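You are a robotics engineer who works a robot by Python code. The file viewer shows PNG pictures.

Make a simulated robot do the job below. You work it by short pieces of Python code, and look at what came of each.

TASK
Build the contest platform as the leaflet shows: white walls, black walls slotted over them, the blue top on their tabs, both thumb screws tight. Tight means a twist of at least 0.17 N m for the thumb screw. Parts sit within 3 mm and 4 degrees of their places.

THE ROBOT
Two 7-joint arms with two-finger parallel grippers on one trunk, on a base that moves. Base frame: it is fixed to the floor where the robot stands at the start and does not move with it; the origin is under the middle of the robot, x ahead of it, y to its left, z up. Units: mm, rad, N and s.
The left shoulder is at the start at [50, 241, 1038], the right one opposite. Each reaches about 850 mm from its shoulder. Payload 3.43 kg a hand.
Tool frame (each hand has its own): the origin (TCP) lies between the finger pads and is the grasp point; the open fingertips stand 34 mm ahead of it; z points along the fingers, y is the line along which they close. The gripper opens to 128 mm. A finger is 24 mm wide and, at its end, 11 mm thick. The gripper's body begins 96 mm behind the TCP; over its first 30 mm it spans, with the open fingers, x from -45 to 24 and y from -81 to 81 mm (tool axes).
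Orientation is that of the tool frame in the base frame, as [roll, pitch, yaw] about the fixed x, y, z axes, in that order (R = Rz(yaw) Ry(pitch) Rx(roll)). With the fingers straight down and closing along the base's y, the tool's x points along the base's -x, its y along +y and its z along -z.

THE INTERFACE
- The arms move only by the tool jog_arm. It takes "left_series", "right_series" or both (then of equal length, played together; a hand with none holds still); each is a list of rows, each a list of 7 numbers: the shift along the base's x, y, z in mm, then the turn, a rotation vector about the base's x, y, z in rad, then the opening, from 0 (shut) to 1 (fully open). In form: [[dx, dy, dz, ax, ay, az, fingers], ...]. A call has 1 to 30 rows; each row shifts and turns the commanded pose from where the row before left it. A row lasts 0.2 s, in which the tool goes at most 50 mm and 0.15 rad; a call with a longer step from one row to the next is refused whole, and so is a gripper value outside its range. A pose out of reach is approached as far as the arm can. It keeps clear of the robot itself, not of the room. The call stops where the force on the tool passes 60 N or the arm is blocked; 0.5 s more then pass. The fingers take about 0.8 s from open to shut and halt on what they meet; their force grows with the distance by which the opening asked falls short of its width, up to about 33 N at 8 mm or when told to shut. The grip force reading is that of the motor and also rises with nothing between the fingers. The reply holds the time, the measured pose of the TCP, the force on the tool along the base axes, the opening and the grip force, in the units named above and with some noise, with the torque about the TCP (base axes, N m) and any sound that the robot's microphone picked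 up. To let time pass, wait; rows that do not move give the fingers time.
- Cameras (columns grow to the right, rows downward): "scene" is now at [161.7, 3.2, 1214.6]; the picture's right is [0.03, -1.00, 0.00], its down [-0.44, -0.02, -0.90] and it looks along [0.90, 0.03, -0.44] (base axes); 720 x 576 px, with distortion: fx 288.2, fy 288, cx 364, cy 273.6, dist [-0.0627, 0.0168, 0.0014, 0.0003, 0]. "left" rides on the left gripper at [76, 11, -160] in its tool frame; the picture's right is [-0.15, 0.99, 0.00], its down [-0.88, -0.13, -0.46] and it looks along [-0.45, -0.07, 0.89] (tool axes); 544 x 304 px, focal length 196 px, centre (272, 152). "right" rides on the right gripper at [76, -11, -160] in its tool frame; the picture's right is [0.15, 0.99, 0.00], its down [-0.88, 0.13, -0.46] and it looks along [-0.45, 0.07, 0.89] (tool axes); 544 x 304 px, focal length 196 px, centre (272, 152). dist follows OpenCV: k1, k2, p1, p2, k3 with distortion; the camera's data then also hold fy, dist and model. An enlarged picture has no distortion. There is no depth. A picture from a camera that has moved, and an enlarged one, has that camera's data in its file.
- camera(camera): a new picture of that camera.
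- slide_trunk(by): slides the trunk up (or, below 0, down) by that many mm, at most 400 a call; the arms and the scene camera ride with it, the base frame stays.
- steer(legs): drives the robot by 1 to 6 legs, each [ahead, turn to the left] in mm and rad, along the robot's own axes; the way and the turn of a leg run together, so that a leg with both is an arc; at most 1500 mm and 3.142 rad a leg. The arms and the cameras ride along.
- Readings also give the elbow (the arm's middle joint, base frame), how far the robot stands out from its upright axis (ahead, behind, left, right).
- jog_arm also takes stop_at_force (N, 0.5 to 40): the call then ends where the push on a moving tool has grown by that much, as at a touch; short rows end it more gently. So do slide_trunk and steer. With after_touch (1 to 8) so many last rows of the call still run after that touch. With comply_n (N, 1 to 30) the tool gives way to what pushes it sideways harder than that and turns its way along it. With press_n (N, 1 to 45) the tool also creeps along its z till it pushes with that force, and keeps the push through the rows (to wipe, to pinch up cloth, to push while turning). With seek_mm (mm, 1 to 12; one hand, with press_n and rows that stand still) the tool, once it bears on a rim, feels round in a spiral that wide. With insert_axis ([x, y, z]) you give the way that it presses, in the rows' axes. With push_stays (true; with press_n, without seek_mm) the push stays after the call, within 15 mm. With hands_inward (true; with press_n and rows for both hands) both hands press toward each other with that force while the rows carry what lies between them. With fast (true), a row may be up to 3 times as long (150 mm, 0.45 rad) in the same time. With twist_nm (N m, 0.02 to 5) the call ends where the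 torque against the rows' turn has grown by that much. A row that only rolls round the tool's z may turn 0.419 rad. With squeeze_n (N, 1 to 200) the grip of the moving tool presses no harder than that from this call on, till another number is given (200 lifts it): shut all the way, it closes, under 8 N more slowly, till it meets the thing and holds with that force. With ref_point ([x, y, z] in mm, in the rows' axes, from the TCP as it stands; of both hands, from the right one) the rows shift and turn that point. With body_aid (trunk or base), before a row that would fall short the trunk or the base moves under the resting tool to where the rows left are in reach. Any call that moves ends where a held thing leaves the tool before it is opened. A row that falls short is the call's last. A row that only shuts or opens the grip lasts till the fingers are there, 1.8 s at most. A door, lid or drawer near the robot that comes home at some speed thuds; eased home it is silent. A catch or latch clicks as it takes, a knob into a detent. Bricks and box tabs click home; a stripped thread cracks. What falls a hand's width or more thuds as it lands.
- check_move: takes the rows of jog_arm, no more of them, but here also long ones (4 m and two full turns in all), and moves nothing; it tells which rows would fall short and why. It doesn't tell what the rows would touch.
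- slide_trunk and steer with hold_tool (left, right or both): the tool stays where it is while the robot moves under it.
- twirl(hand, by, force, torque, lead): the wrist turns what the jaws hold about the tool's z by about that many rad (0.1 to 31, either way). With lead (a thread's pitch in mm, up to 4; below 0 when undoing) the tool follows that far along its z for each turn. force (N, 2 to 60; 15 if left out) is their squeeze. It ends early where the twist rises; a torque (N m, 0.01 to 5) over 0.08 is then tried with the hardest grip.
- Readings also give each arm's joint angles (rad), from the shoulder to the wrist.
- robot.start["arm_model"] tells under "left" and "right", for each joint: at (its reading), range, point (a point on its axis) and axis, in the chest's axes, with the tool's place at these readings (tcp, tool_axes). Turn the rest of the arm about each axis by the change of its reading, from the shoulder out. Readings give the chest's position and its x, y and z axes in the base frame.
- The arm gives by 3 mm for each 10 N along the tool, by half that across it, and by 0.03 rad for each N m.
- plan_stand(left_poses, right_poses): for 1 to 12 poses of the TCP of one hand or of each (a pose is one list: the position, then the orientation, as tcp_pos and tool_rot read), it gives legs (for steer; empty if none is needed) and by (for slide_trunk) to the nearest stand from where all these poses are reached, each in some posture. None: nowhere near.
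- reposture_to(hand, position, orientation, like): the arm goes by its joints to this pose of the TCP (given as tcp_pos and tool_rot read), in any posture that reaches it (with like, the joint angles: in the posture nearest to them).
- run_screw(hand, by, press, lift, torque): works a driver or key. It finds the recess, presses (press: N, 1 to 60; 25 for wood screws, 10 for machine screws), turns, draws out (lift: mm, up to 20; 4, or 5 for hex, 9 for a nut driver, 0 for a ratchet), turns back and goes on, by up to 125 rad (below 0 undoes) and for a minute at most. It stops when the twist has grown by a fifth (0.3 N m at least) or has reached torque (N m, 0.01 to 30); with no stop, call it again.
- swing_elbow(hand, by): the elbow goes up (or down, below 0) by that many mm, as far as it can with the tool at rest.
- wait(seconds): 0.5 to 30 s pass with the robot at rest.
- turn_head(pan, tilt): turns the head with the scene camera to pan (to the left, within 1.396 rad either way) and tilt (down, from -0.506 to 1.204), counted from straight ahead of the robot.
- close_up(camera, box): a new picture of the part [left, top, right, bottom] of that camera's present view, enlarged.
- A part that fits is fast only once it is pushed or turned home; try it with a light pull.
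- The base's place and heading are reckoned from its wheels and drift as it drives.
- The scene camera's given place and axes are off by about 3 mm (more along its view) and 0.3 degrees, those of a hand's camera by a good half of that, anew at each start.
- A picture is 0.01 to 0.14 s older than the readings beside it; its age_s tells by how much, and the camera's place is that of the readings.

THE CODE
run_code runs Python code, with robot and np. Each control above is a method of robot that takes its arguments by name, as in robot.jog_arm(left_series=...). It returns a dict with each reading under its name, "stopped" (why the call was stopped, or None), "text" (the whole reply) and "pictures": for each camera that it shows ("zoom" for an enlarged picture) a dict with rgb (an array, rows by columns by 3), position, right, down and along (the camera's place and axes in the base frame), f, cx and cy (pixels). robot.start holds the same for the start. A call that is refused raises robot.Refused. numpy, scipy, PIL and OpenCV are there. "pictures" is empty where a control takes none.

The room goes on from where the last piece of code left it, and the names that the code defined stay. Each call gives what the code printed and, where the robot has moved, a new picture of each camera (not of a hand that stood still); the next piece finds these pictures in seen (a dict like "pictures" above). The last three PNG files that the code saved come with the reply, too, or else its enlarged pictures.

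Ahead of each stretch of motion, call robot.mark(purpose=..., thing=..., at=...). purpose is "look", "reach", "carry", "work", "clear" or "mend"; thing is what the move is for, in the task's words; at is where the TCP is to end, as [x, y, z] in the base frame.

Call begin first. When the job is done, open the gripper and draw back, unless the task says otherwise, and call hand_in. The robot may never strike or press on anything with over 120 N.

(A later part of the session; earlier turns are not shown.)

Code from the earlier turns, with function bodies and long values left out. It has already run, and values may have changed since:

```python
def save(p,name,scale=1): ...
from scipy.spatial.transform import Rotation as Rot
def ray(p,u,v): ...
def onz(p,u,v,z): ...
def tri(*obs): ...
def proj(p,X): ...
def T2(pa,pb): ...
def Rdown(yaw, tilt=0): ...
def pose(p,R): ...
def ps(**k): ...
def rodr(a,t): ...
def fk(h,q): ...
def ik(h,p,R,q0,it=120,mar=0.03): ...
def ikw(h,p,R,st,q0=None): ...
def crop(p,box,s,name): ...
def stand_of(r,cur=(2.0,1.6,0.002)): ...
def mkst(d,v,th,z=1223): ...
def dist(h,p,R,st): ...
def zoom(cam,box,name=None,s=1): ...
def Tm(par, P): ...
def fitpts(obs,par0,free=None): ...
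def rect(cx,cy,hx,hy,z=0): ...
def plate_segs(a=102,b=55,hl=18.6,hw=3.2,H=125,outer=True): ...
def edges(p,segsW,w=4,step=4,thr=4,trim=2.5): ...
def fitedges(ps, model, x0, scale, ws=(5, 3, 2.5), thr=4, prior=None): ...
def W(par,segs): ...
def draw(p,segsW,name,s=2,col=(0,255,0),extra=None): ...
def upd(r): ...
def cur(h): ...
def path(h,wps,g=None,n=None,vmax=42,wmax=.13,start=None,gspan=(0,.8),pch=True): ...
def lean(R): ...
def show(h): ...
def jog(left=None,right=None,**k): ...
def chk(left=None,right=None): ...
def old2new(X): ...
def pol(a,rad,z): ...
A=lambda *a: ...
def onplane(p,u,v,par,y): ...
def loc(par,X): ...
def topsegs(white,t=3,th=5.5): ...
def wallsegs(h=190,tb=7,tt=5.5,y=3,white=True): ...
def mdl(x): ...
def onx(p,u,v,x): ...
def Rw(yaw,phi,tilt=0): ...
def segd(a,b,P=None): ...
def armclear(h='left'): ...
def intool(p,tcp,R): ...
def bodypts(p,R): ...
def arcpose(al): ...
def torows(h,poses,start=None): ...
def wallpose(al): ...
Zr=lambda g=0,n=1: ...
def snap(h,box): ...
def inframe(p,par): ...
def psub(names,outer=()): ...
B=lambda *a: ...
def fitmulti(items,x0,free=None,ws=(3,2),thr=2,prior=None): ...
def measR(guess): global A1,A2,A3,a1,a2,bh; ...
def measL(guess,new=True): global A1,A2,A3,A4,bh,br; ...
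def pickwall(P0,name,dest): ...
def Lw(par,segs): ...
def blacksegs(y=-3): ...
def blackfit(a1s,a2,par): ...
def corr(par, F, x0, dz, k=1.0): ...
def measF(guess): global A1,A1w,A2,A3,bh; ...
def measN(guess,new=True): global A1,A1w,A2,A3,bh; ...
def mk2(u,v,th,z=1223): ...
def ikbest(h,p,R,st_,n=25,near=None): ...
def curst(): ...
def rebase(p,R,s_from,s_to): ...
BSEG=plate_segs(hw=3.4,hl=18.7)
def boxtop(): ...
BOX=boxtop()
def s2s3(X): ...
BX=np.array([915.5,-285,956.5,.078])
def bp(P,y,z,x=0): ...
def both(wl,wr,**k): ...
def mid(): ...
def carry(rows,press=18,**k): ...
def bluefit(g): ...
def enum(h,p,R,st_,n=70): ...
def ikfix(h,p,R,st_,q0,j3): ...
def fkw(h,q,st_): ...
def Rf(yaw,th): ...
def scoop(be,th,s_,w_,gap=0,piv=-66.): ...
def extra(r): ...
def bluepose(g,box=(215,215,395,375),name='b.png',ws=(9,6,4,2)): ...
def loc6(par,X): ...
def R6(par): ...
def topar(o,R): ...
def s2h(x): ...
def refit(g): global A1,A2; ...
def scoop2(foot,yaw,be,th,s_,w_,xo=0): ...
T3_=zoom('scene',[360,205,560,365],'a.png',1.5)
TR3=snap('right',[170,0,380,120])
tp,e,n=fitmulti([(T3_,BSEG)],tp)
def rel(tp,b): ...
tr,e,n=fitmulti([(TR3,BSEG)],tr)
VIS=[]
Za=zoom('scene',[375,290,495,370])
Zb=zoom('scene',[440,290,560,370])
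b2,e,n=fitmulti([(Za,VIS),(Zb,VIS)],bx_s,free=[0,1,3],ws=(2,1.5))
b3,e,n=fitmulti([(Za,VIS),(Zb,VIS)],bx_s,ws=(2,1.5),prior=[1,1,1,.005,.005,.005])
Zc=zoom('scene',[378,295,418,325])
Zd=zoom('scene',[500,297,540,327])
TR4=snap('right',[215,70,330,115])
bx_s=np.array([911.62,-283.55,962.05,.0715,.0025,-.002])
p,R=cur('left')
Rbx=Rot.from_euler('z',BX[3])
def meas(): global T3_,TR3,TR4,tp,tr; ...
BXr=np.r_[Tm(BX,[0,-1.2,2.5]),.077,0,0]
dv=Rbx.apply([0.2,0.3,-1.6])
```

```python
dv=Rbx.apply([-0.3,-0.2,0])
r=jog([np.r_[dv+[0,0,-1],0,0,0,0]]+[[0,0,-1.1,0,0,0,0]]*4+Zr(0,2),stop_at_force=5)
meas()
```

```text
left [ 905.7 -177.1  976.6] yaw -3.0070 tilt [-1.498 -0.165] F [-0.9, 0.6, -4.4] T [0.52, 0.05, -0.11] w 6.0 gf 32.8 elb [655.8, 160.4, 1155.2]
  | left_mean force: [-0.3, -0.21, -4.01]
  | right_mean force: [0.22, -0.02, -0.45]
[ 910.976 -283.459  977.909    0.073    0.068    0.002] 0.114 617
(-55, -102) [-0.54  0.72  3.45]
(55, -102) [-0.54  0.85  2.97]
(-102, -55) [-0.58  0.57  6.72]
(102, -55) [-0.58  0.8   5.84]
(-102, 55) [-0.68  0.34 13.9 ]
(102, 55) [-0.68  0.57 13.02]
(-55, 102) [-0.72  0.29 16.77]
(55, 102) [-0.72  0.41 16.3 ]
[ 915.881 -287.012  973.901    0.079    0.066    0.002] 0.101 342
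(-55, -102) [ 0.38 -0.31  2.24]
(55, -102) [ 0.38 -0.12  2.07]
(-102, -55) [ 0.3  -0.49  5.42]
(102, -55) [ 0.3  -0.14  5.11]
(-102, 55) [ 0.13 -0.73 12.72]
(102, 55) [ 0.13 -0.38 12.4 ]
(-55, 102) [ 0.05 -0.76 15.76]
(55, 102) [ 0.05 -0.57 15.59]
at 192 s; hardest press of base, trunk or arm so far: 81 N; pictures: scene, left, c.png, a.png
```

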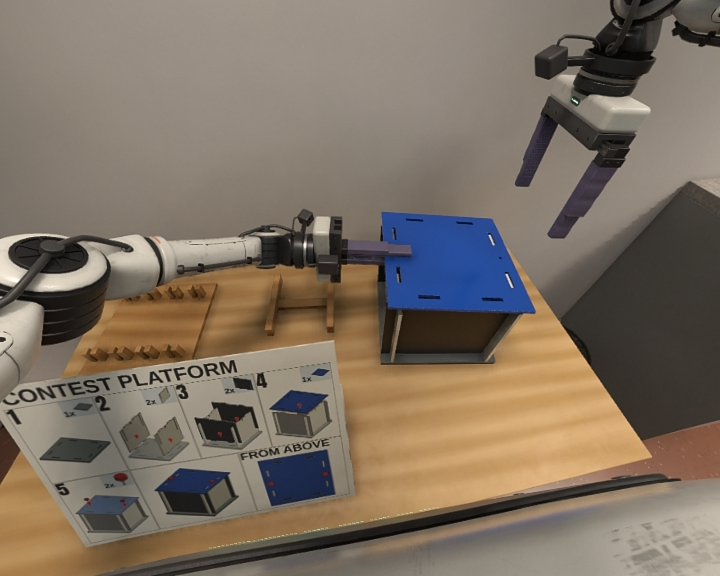

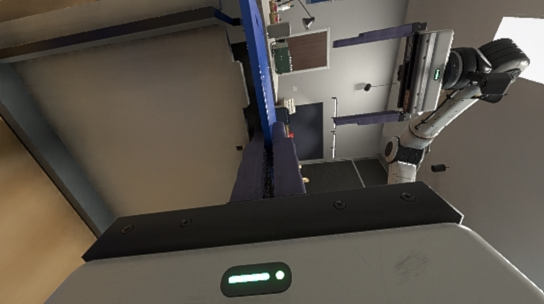

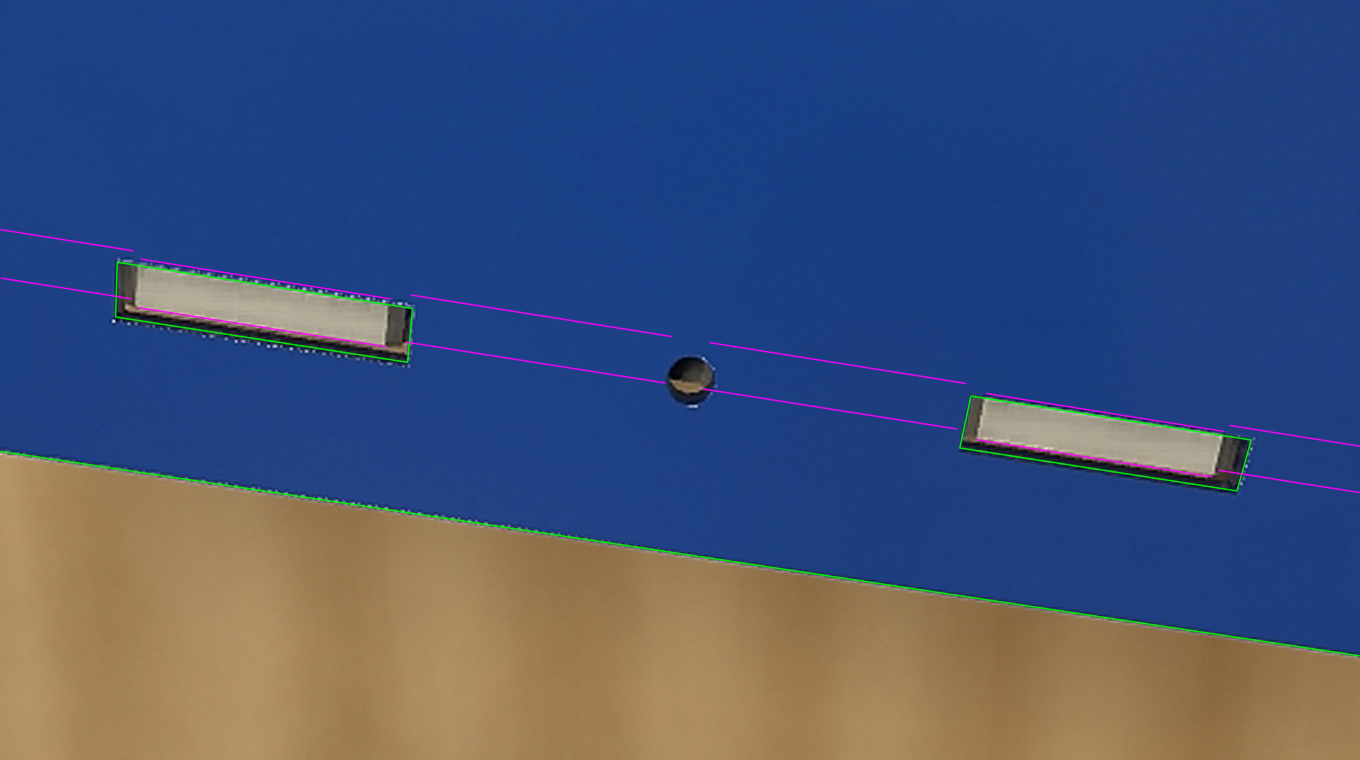

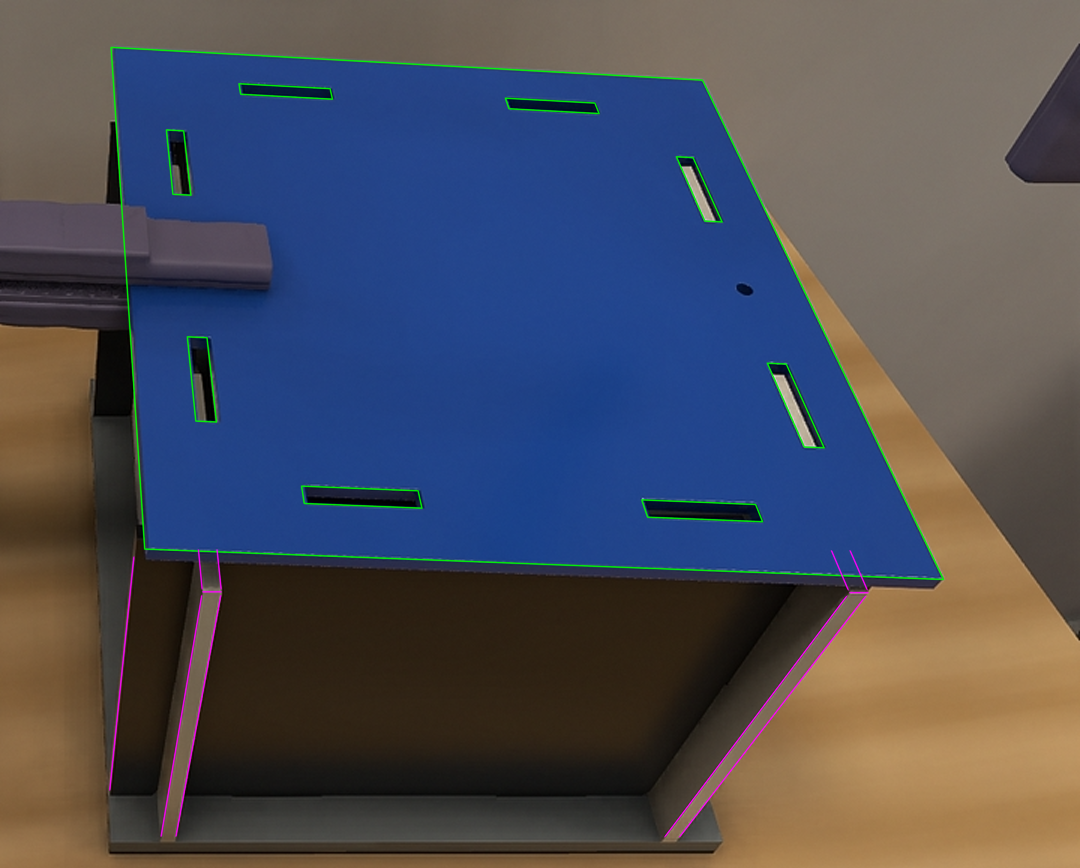

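```python
p,R=cur('left');print(loc(BX,p),loc(BX,p+R.apply([0,0,34])))
ax=Rbx.apply([1,0,0]);ay=Rbx.apply([0,1,0]);g13=13/128
robot.mark(purpose='carry',thing='blue top',at=[float(v) for v in p+ay*31+[0,0,-13]])
r=jog([np.r_[0,0,1.0,ax*.006,0]]*2+Zr(g13,1)+Zr(g13,2))
meas()
TL3=snap('left',[170,40,350,210]);save(TL3,'b.png',2)
```

```text
[ -1.363 108.336  20.1  ] [-1.03  74.407 17.919]
left [ 906.  -175.8  979.6] yaw -3.0301 tilt [-1.486 -0.146] F [-0.1, 0.8, -2.3] T [0.0, -0.02, -0.01] w 13.2 gf 1.3 elb [655.9, 161.6, 1159.9]
  | left_mean force: [-0.08, 0.08, -2.7]
  | right_mean force: [-0.05, 0.2, 0.02]
[ 912.662 -281.668  979.842    0.082    0.077   -0.014] 0.12 236
(-55, -102) [2.38 2.04 3.57]
(55, -102) [2.36 3.13 4.85]
(-102, -55) [1.88 1.44 6.53]
(102, -55) [1.85 3.46 8.89]
(-102, 55) [ 0.7   1.13 14.71]
(102, 55) [ 0.67  3.15 17.08]
(-55, 102) [ 0.18  1.46 18.76]
(55, 102) [ 0.17  2.55 20.03]
[ 915.567 -286.368  973.097    0.078    0.066    0.   ] 0.105 258
(-55, -102) [0.07 0.39 1.35]
(55, -102) [0.07 0.52 1.33]
(-102, -55) [0.02 0.24 4.48]
(102, -55) [0.02 0.46 4.44]
(-102, 55) [-0.1  -0.   11.78]
(102, 55) [-0.1   0.22 11.74]
(-55, 102) [-0.15 -0.06 14.89]
(55, 102) [-0.15  0.07 14.87]
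at 193 s; hardest press of base, trunk or arm so far: 81 N; pictures: scene, left, c.png, a.png, b.png
```

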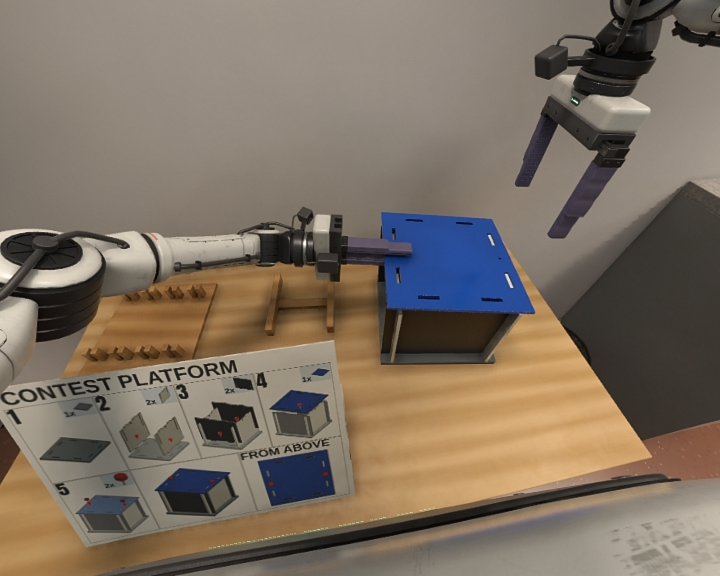

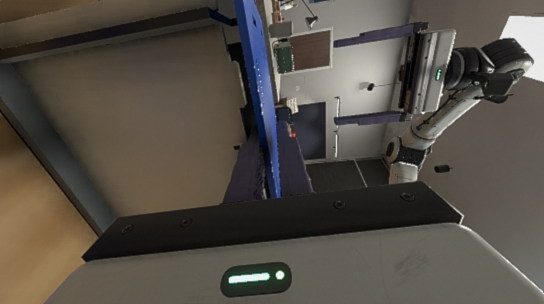

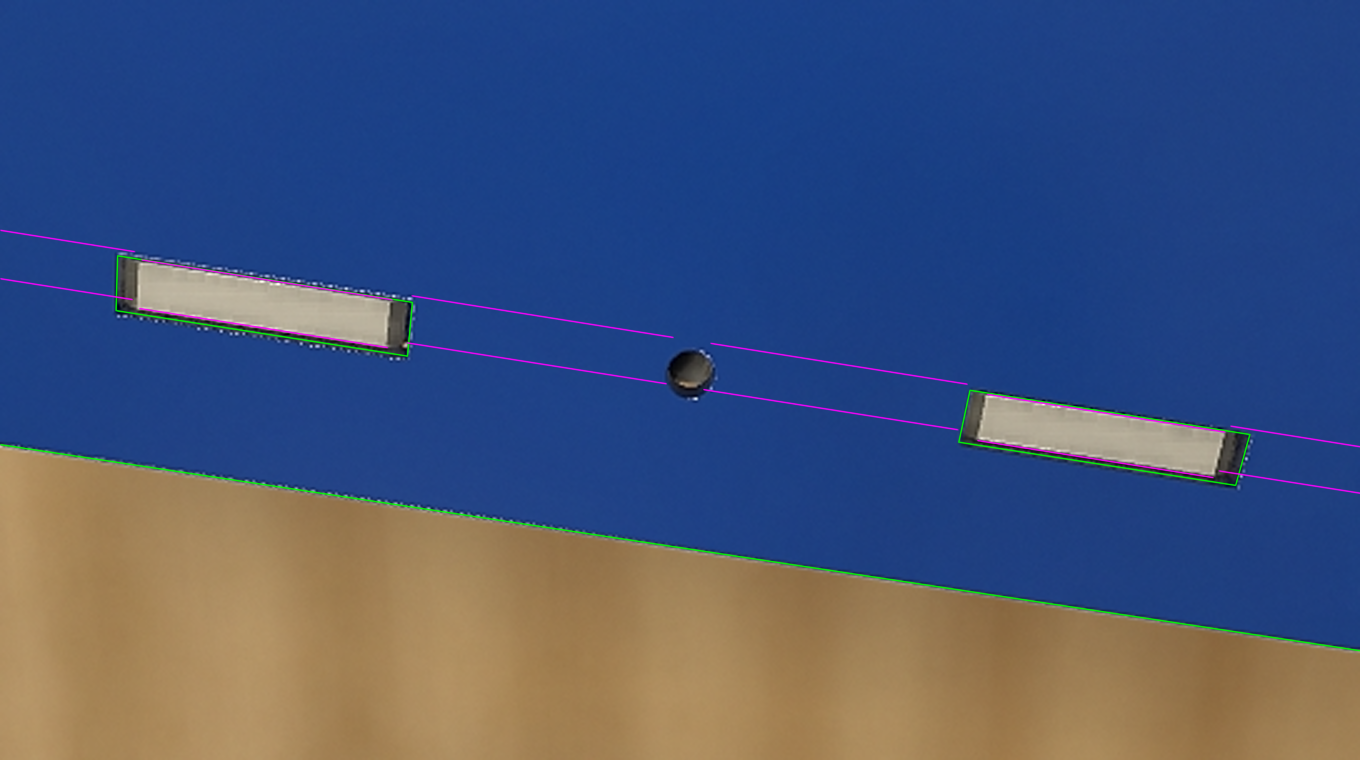

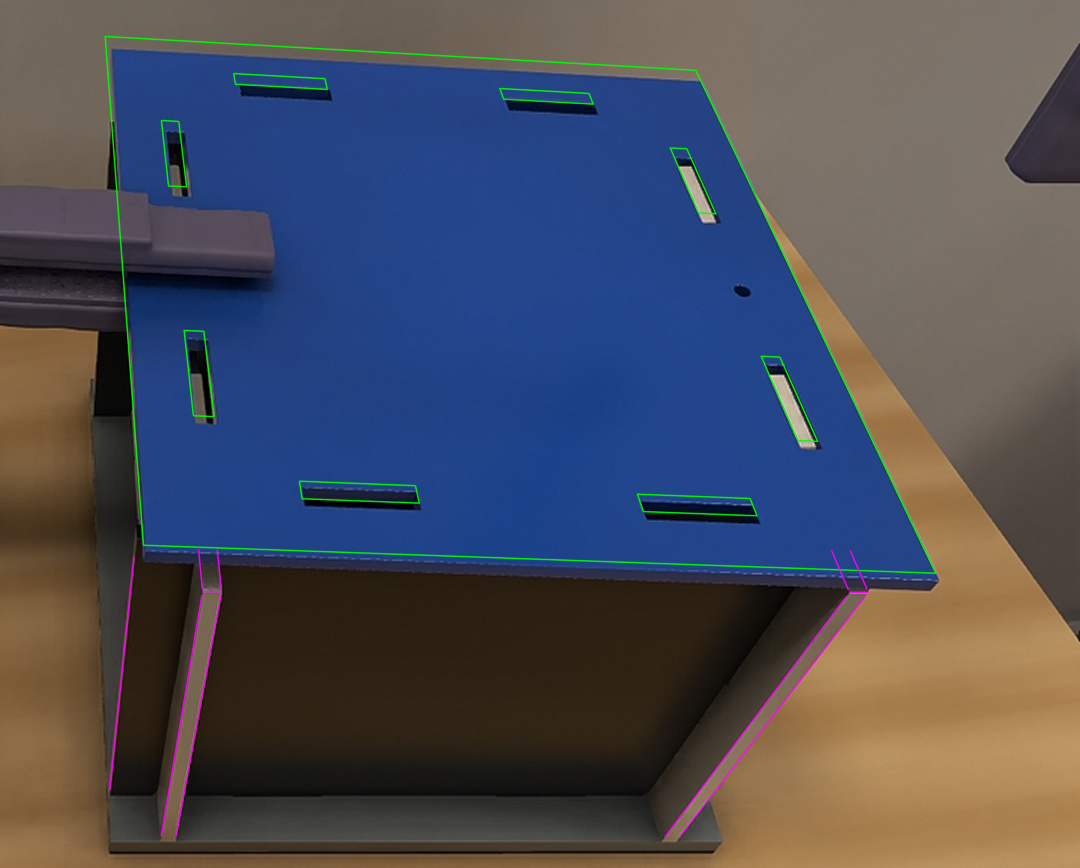

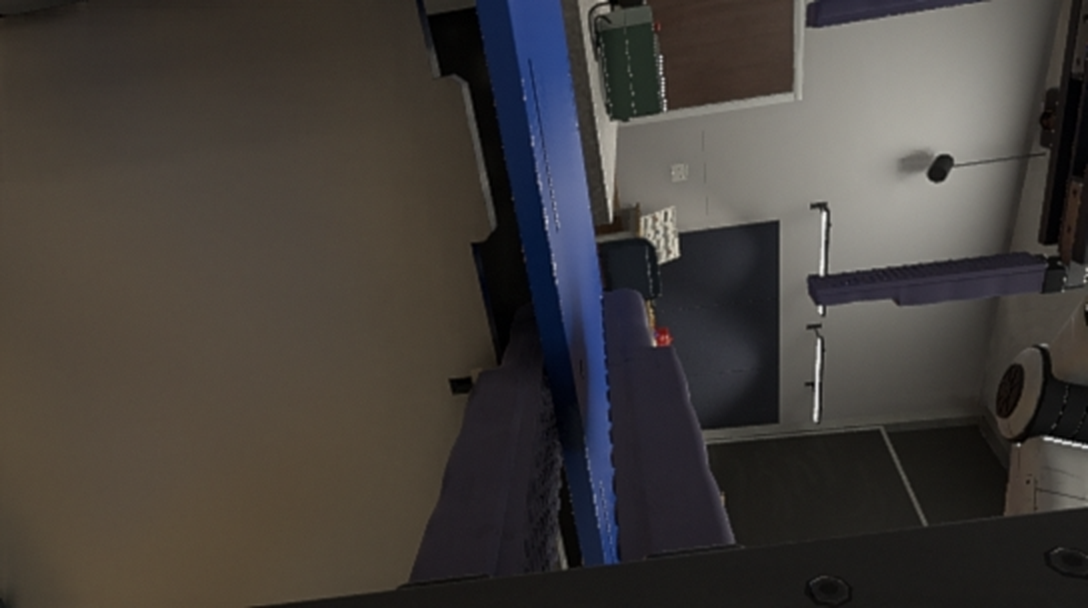

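```python
p,R=cur('left')
rows=[np.r_[ay*d+[0,0,d/35],0,0,0,g13] for d in (2,5,7,7,7,5,2)]+[[0,0,-d,0,0,0,g13] for d in (1.5,2.5,2.5,2,2,1.5,1)]+Zr(g13,2)
r=jog(rows,stop_at_force=6)
def fitgrid(pic,b,tilts=(0,.006,.012,.02,.027,.035,.045)):
    best=None
    for t in tilts:
        g=np.r_[Tm(b,[0,0,6+125*t]),b[3],b[4]+t,b[5]]
        try:x,e,n=fitmulti([(pic,BSEG)],g,ws=(4,3,2))
        except Exception as ex: continue
        if best is None or n/(e+.1)>best[2]/(best[1]+.1):best=(x,e,n)
    return best
def meas2():
    global tp,tr,T3_,TR3
    T3_=zoom('scene',[360,205,560,365]);tp,e,n=fitgrid(T3_,bx_s);print(tp,e,n);rel(tp,bx_s)
    TR3=snap('right',[170,0,380,120]);tr,e,n=fitgrid(TR3,BXr);print(tr,e,n);rel(tr,BXr)
    save(T3_,'a.png',1.8);save(TR3,'c.png',2)
    TL3=snap('left',[170,40,350,210]);save(TL3,'b.png',2)
meas2();p,R=cur('left');print(loc(BX,p),loc(BX,p+R.apply([0,0,34])))
```

```text
left [ 905.3 -157.7  979.4] yaw -3.0297 tilt [-1.483 -0.146] F [0.4, 1.1, -1.9] T [0.01, -0.07, 0.0] w 13.1 gf 1.7 elb [652.6, 175.8, 1162.2]
STOPPED stopped in row 5 (left hand): the force on the tool changed by as much as was asked; the commanded pose now lies on the row's line, as far along as the tool got
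  | stopped in row 5 (left hand): the force on the tool changed by as much as was asked; the commanded pose now lies on the row's line, as far along as the tool got
[ 910.871 -284.423  976.443    0.073    0.061   -0.   ] 0.123 607
(-55, -102) [-0.65 -0.33  2.53]
(55, -102) [-0.66 -0.17  2.32]
(-102, -55) [-0.72 -0.48  5.38]
(102, -55) [-0.72 -0.18  4.98]
(-102, 55) [-0.87 -0.67 11.83]
(102, 55) [-0.87 -0.37 11.43]
(-55, 102) [-0.93 -0.69 14.5 ]
(55, 102) [-0.93 -0.52 14.28]
[ 915.797 -287.966  972.452    0.079    0.059   -0.001] 0.102 339
(-55, -102) [ 0.26 -1.35  1.37]
(55, -102) [ 0.26 -1.15  1.49]
(-102, -55) [ 0.18 -1.51  4.1 ]
(102, -55) [ 0.17 -1.15  4.33]
(-102, 55) [-0.03 -1.71 10.6 ]
(102, 55) [-0.03 -1.34 10.83]
(-55, 102) [-0.12 -1.7  13.43]
(55, 102) [-0.12 -1.51 13.55]
[ -0.25  127.708  22.9  ] [ 0.05  93.818 20.176]
at 195 s; hardest press of base, trunk or arm so far: 81 N; pictures: scene, left, a.png, c.png, b.png
```

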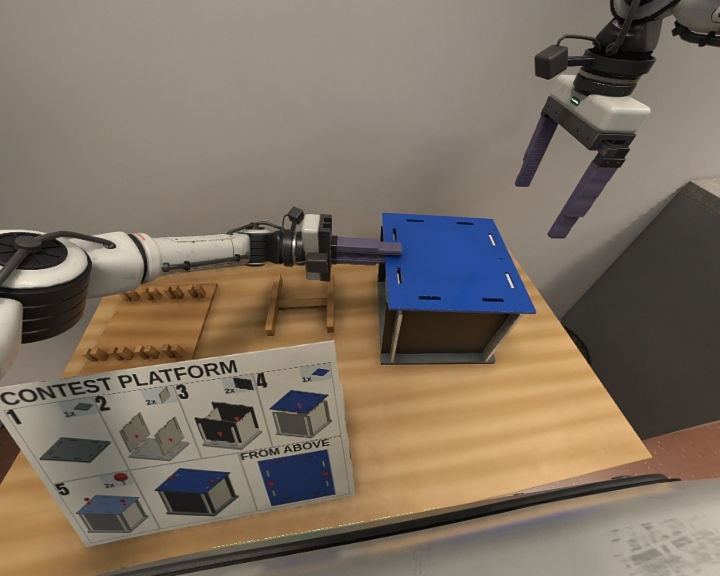

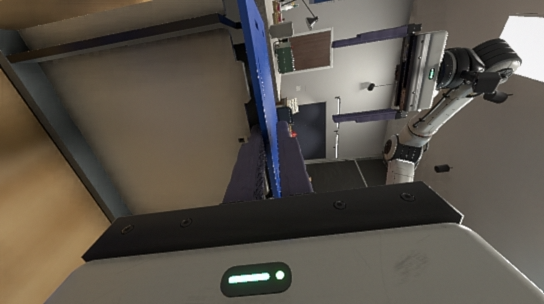

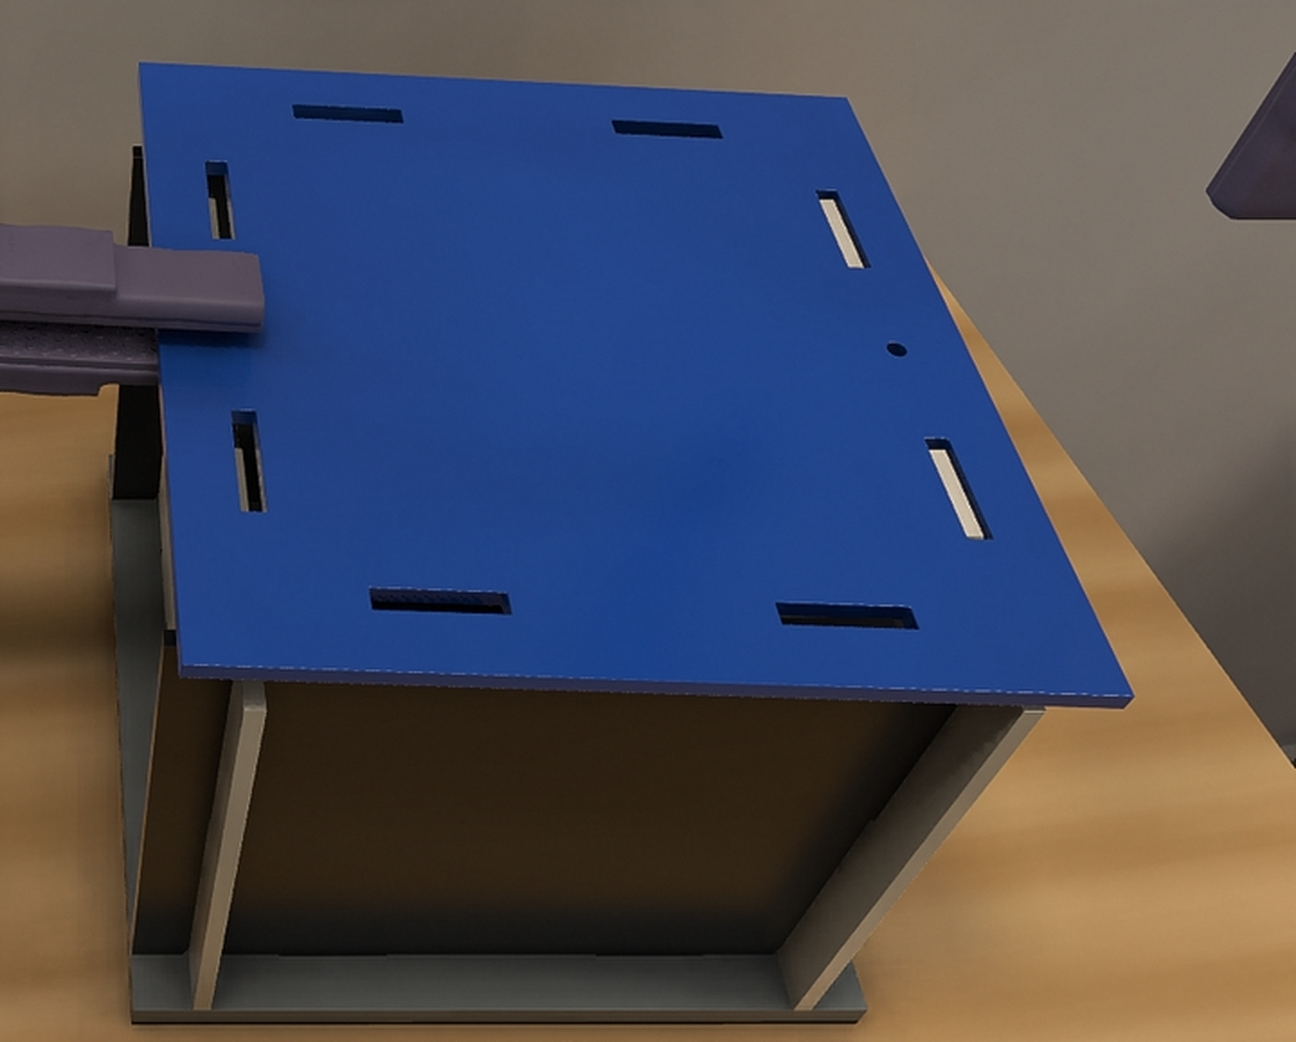

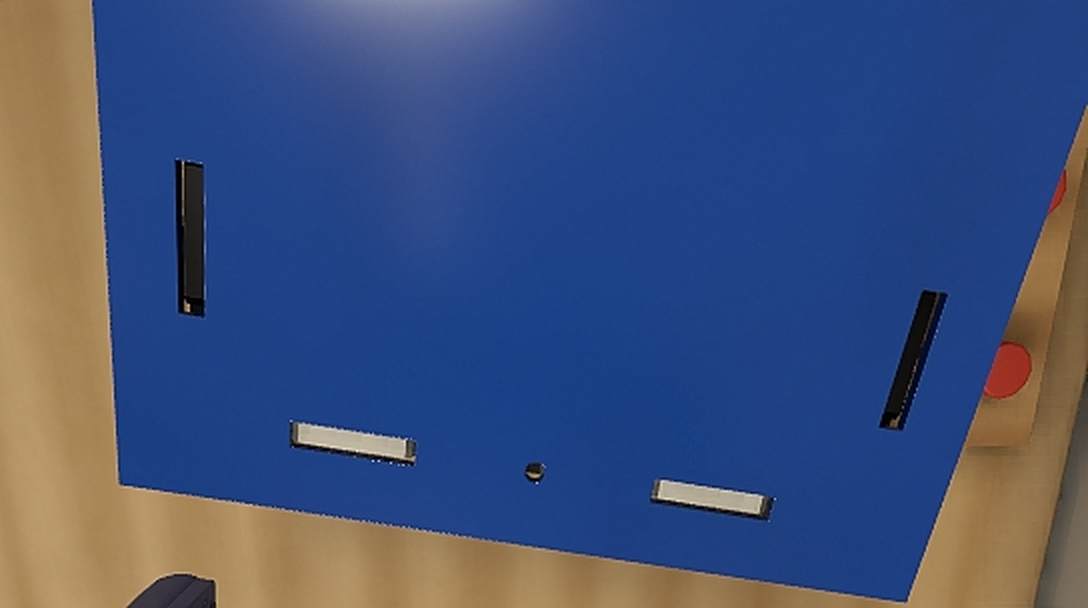

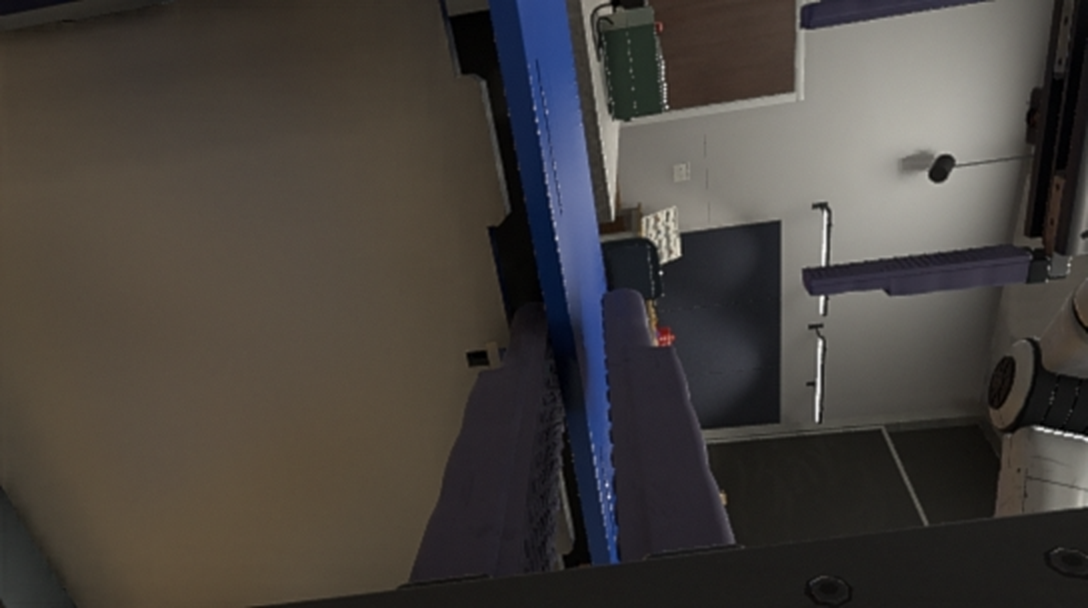

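```python
TL4=snap('left',[225,105,305,165]);save(TL4,'b.png',2.5)
Za=zoom('scene',[375,290,495,370]);Zb=zoom('scene',[440,290,560,370])
b3,e,n=fitmulti([(Za,VIS),(Zb,VIS)],bx_s,ws=(4,2,1.5),prior=[1,1,1,.005,.005,.005]);print(b3,e,n,loc6(bx_s,b3[:3]),loc6(bx_s,Tm(b3,[0,0,-190])))
print(r['text'])
```

```text
[ 910.771 -283.685  964.723    0.07     0.002   -0.008] 0.107 418 [-0.851 -0.068  2.675] [   0.316   -0.255 -187.321]
time_s: 194.9
left_tcp_pos: [905.3, -157.7, 979.4]
left_tool_rot: [1.651, 0.002, 0.087]
left_contact_force: [0.4, 1.1, -1.9]
left_ft_torque: [0.01, -0.07, 0.0]
left_gripper_width: 13.1
left_finger_force: 1.7
left_joint angles: [1.408, 0.157, -2.189, 0.892, 0.569, 1.066, -0.639]
left_elbow: [652.6, 175.8, 1162.2]
right_tcp_pos: [927.2, -410.0, 1115.8]
right_tool_rot: [3.14, -0.003, 1.652]
right_contact_force: [0.2, 1.0, 0.3]
right_ft_torque: [-0.01, 0.04, 0.0]
right_gripper_width: 128.1
right_finger_force: 0.0
right_joint angles: [2.133, 0.941, -1.981, 1.487, -1.255, 1.649, -0.941]
right_elbow: [689.3, -590.2, 1323.2]
left joints allow a turn about the tool's z of: [2.618, -3.665]
trunk travel left (down, up): [-394.0, 7.0]
robot x, y, heading: [366.1, -170.0, 0.223]
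stands out: [650.0, 280.0, 348.0, 549.0]
chest position: [367.3, -171.0, 1222.3]
chest axes: [[0.9758, 0.2188, -0.0002], [-0.2188, 0.9758, -0.0001], [0.0002, 0.0001, 1.0]]
head pan, tilt: [-0.148, 0.85]
hardest press of base, trunk or arm so far: 81 N
stops so far: 1
stopped in row 5 (left hand): the force on the tool changed by as much as was asked; the commanded pose now lies on the row's line, as far along as the tool got
at 195 s; hardest press of base, trunk or arm so far: 81 N; pictures: b.png
```

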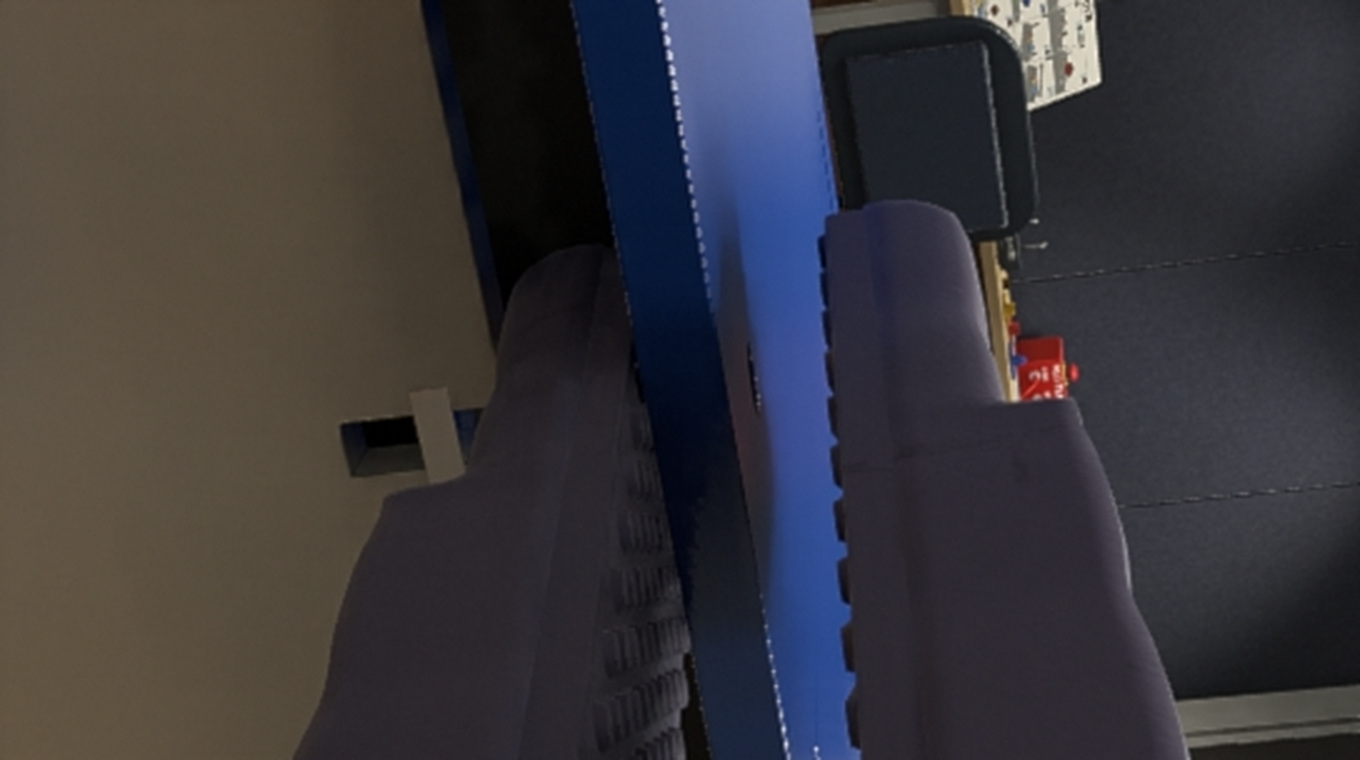

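```python
rows=[np.r_[ay*d+[0,0,z],ax*a,g13] for d,z,a in ((0.5,1.0,-.007),(1.5,.8,-.007),(3,0,0),(3,0,0),(3,0,0),(3,0,0),(2,0,0),(1,0,0))]+Zr(g13,2)
r=jog(rows,stop_at_force=6)
_fg=fitgrid
def fitgrid(pic,b,tilts=(0,.006,.012,.02,.027,.035,.045,.055,.065,.075)): return _fg(pic,b,tilts)
meas2();p,R=cur('left');print(loc(BX,p),loc(BX,p+R.apply([0,0,34])))
```

```text
left [ 903.9 -143.   980.8] yaw -3.0407 tilt [-1.497 -0.14 ] F [0.0, -0.6, -2.1] T [0.04, -0.03, 0.0] w 13.1 gf 1.4 elb [647.4, 183.2, 1161.9]
  | left_mean force: [-0.13, -0.65, -2.4]
  | right_mean force: [-0.53, 0.0, -0.22]
[ 910.52  -282.363  977.49     0.072    0.068    0.   ] 0.097 587
(-55, -102) [-0.99  1.9   2.93]
(55, -102) [-0.99  1.92  2.67]
(-102, -55) [-0.99  1.79  6.11]
(102, -55) [-0.99  1.83  5.62]
(-102, 55) [-1.    1.55 13.28]
(102, 55) [-1.   1.6 12.8]
(-55, 102) [-1.    1.46 16.23]
(55, 102) [-1.    1.49 15.97]
[ 915.415 -286.151  973.55     0.078    0.069   -0.002] 0.114 366
(-55, -102) [-0.02  0.64  1.5 ]
(55, -102) [-0.02  0.78  1.66]
(-102, -55) [-0.09  0.46  4.64]
(102, -55) [-0.09  0.73  4.95]
(-102, 55) [-0.24  0.21 12.17]
(102, 55) [-0.24  0.48 12.48]
(-55, 102) [-0.31  0.16 15.46]
(55, 102) [-0.31  0.3  15.63]
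[ -0.5   142.472  24.3  ] [ -0.231 108.55   22.017]
at 197 s; hardest press of base, trunk or arm so far: 81 N; pictures: scene, left, a.png, c.png, b.png
```

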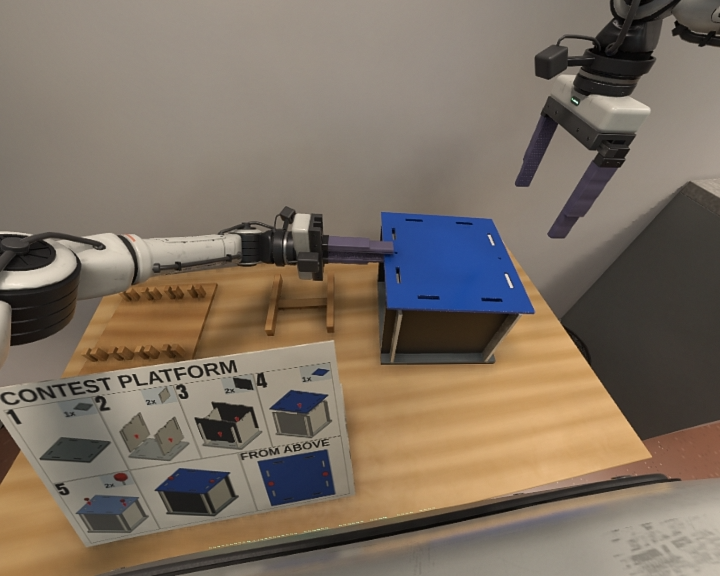

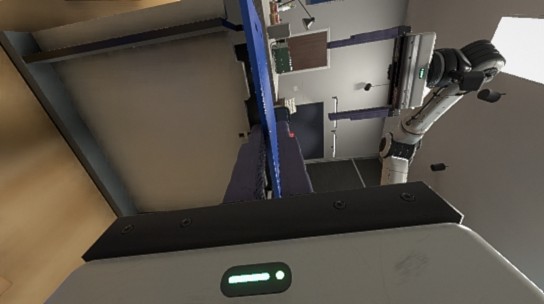

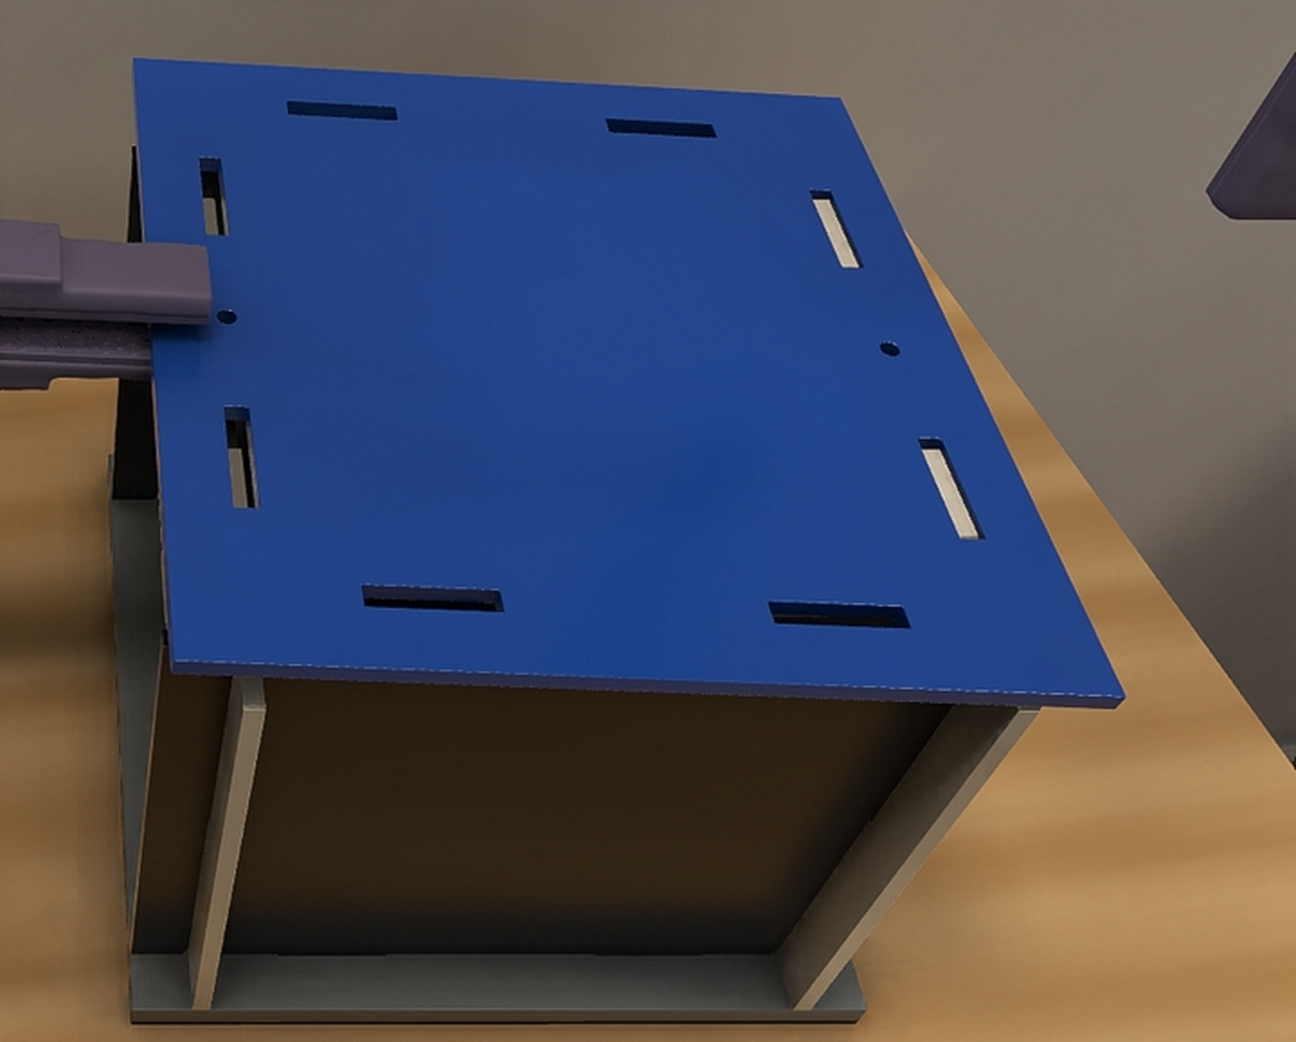

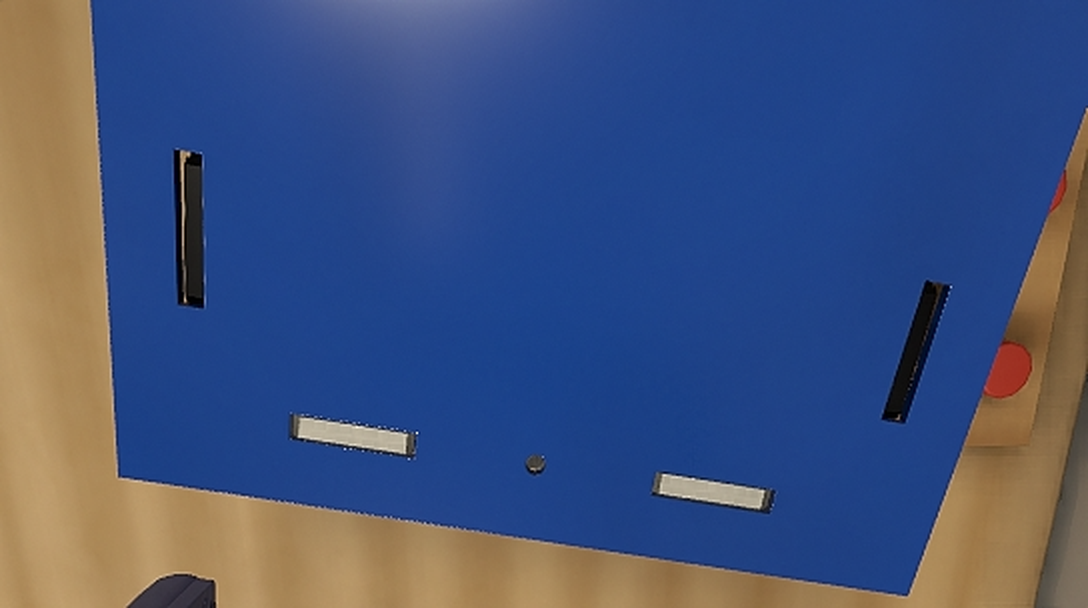

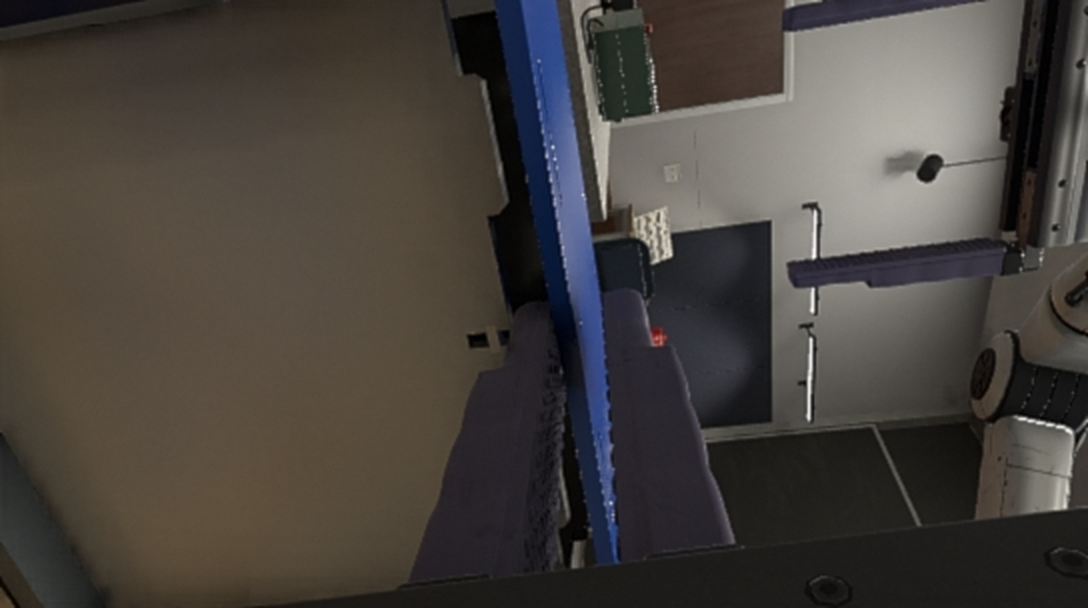

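```python
rows=[np.r_[ay*y+[0,0,-d],0,0,0,g13] for d,y in ((1.5,0),(3,-.2),(3,-.2),(2.5,0),(2,0),(1.5,0),(1.5,0),(1,0))]+Zr(g13,2)
r=jog(rows,stop_at_force=6)
meas2();p,R=cur('left');print(loc(BX,p),loc(BX,p+R.apply([0,0,34])))
```

```text
left [ 902.1 -143.6  964.5] yaw -3.0110 tilt [-1.495 -0.16 ] F [0.2, 0.1, -2.2] T [0.05, -0.02, -0.01] w 13.0 gf 1.2 elb [645.3, 176.1, 1147.1]
  | left_mean force: [0.09, 0.01, -2.3]
  | right_mean force: [0.11, 0.22, -0.15]
[ 910.787 -282.756  968.469    0.075    0.003   -0.001] 0.122 631
(-55, -102) [-0.41  0.68  0.43]
(55, -102) [-0.41  1.06  0.34]
(-102, -55) [-0.57  0.51  0.48]
(102, -55) [-0.57  1.23  0.32]
(-102, 55) [-0.96  0.51  0.52]
(102, 55) [-0.96  1.23  0.35]
(-55, 102) [-1.12  0.68  0.49]
(55, 102) [-1.12  1.06  0.41]
[ 914.875 -285.928  965.261    0.081    0.002   -0.006] 0.107 370
(-55, -102) [-0.23  0.11 -0.28]
(55, -102) [-0.23  0.57  0.33]
(-102, -55) [-0.43 -0.09 -0.43]
(102, -55) [-0.43  0.77  0.7 ]
(-102, 55) [-0.89 -0.1  -0.17]
(102, 55) [-0.9   0.77  0.95]
(-55, 102) [-1.09  0.1   0.2 ]
(55, 102) [-1.1   0.57  0.8 ]
[ -2.341 142.014   8.   ] [ -2.077 108.092   5.717]
at 199 s; hardest press of base, trunk or arm so far: 81 N; pictures: scene, left, a.png, c.png, b.png
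```

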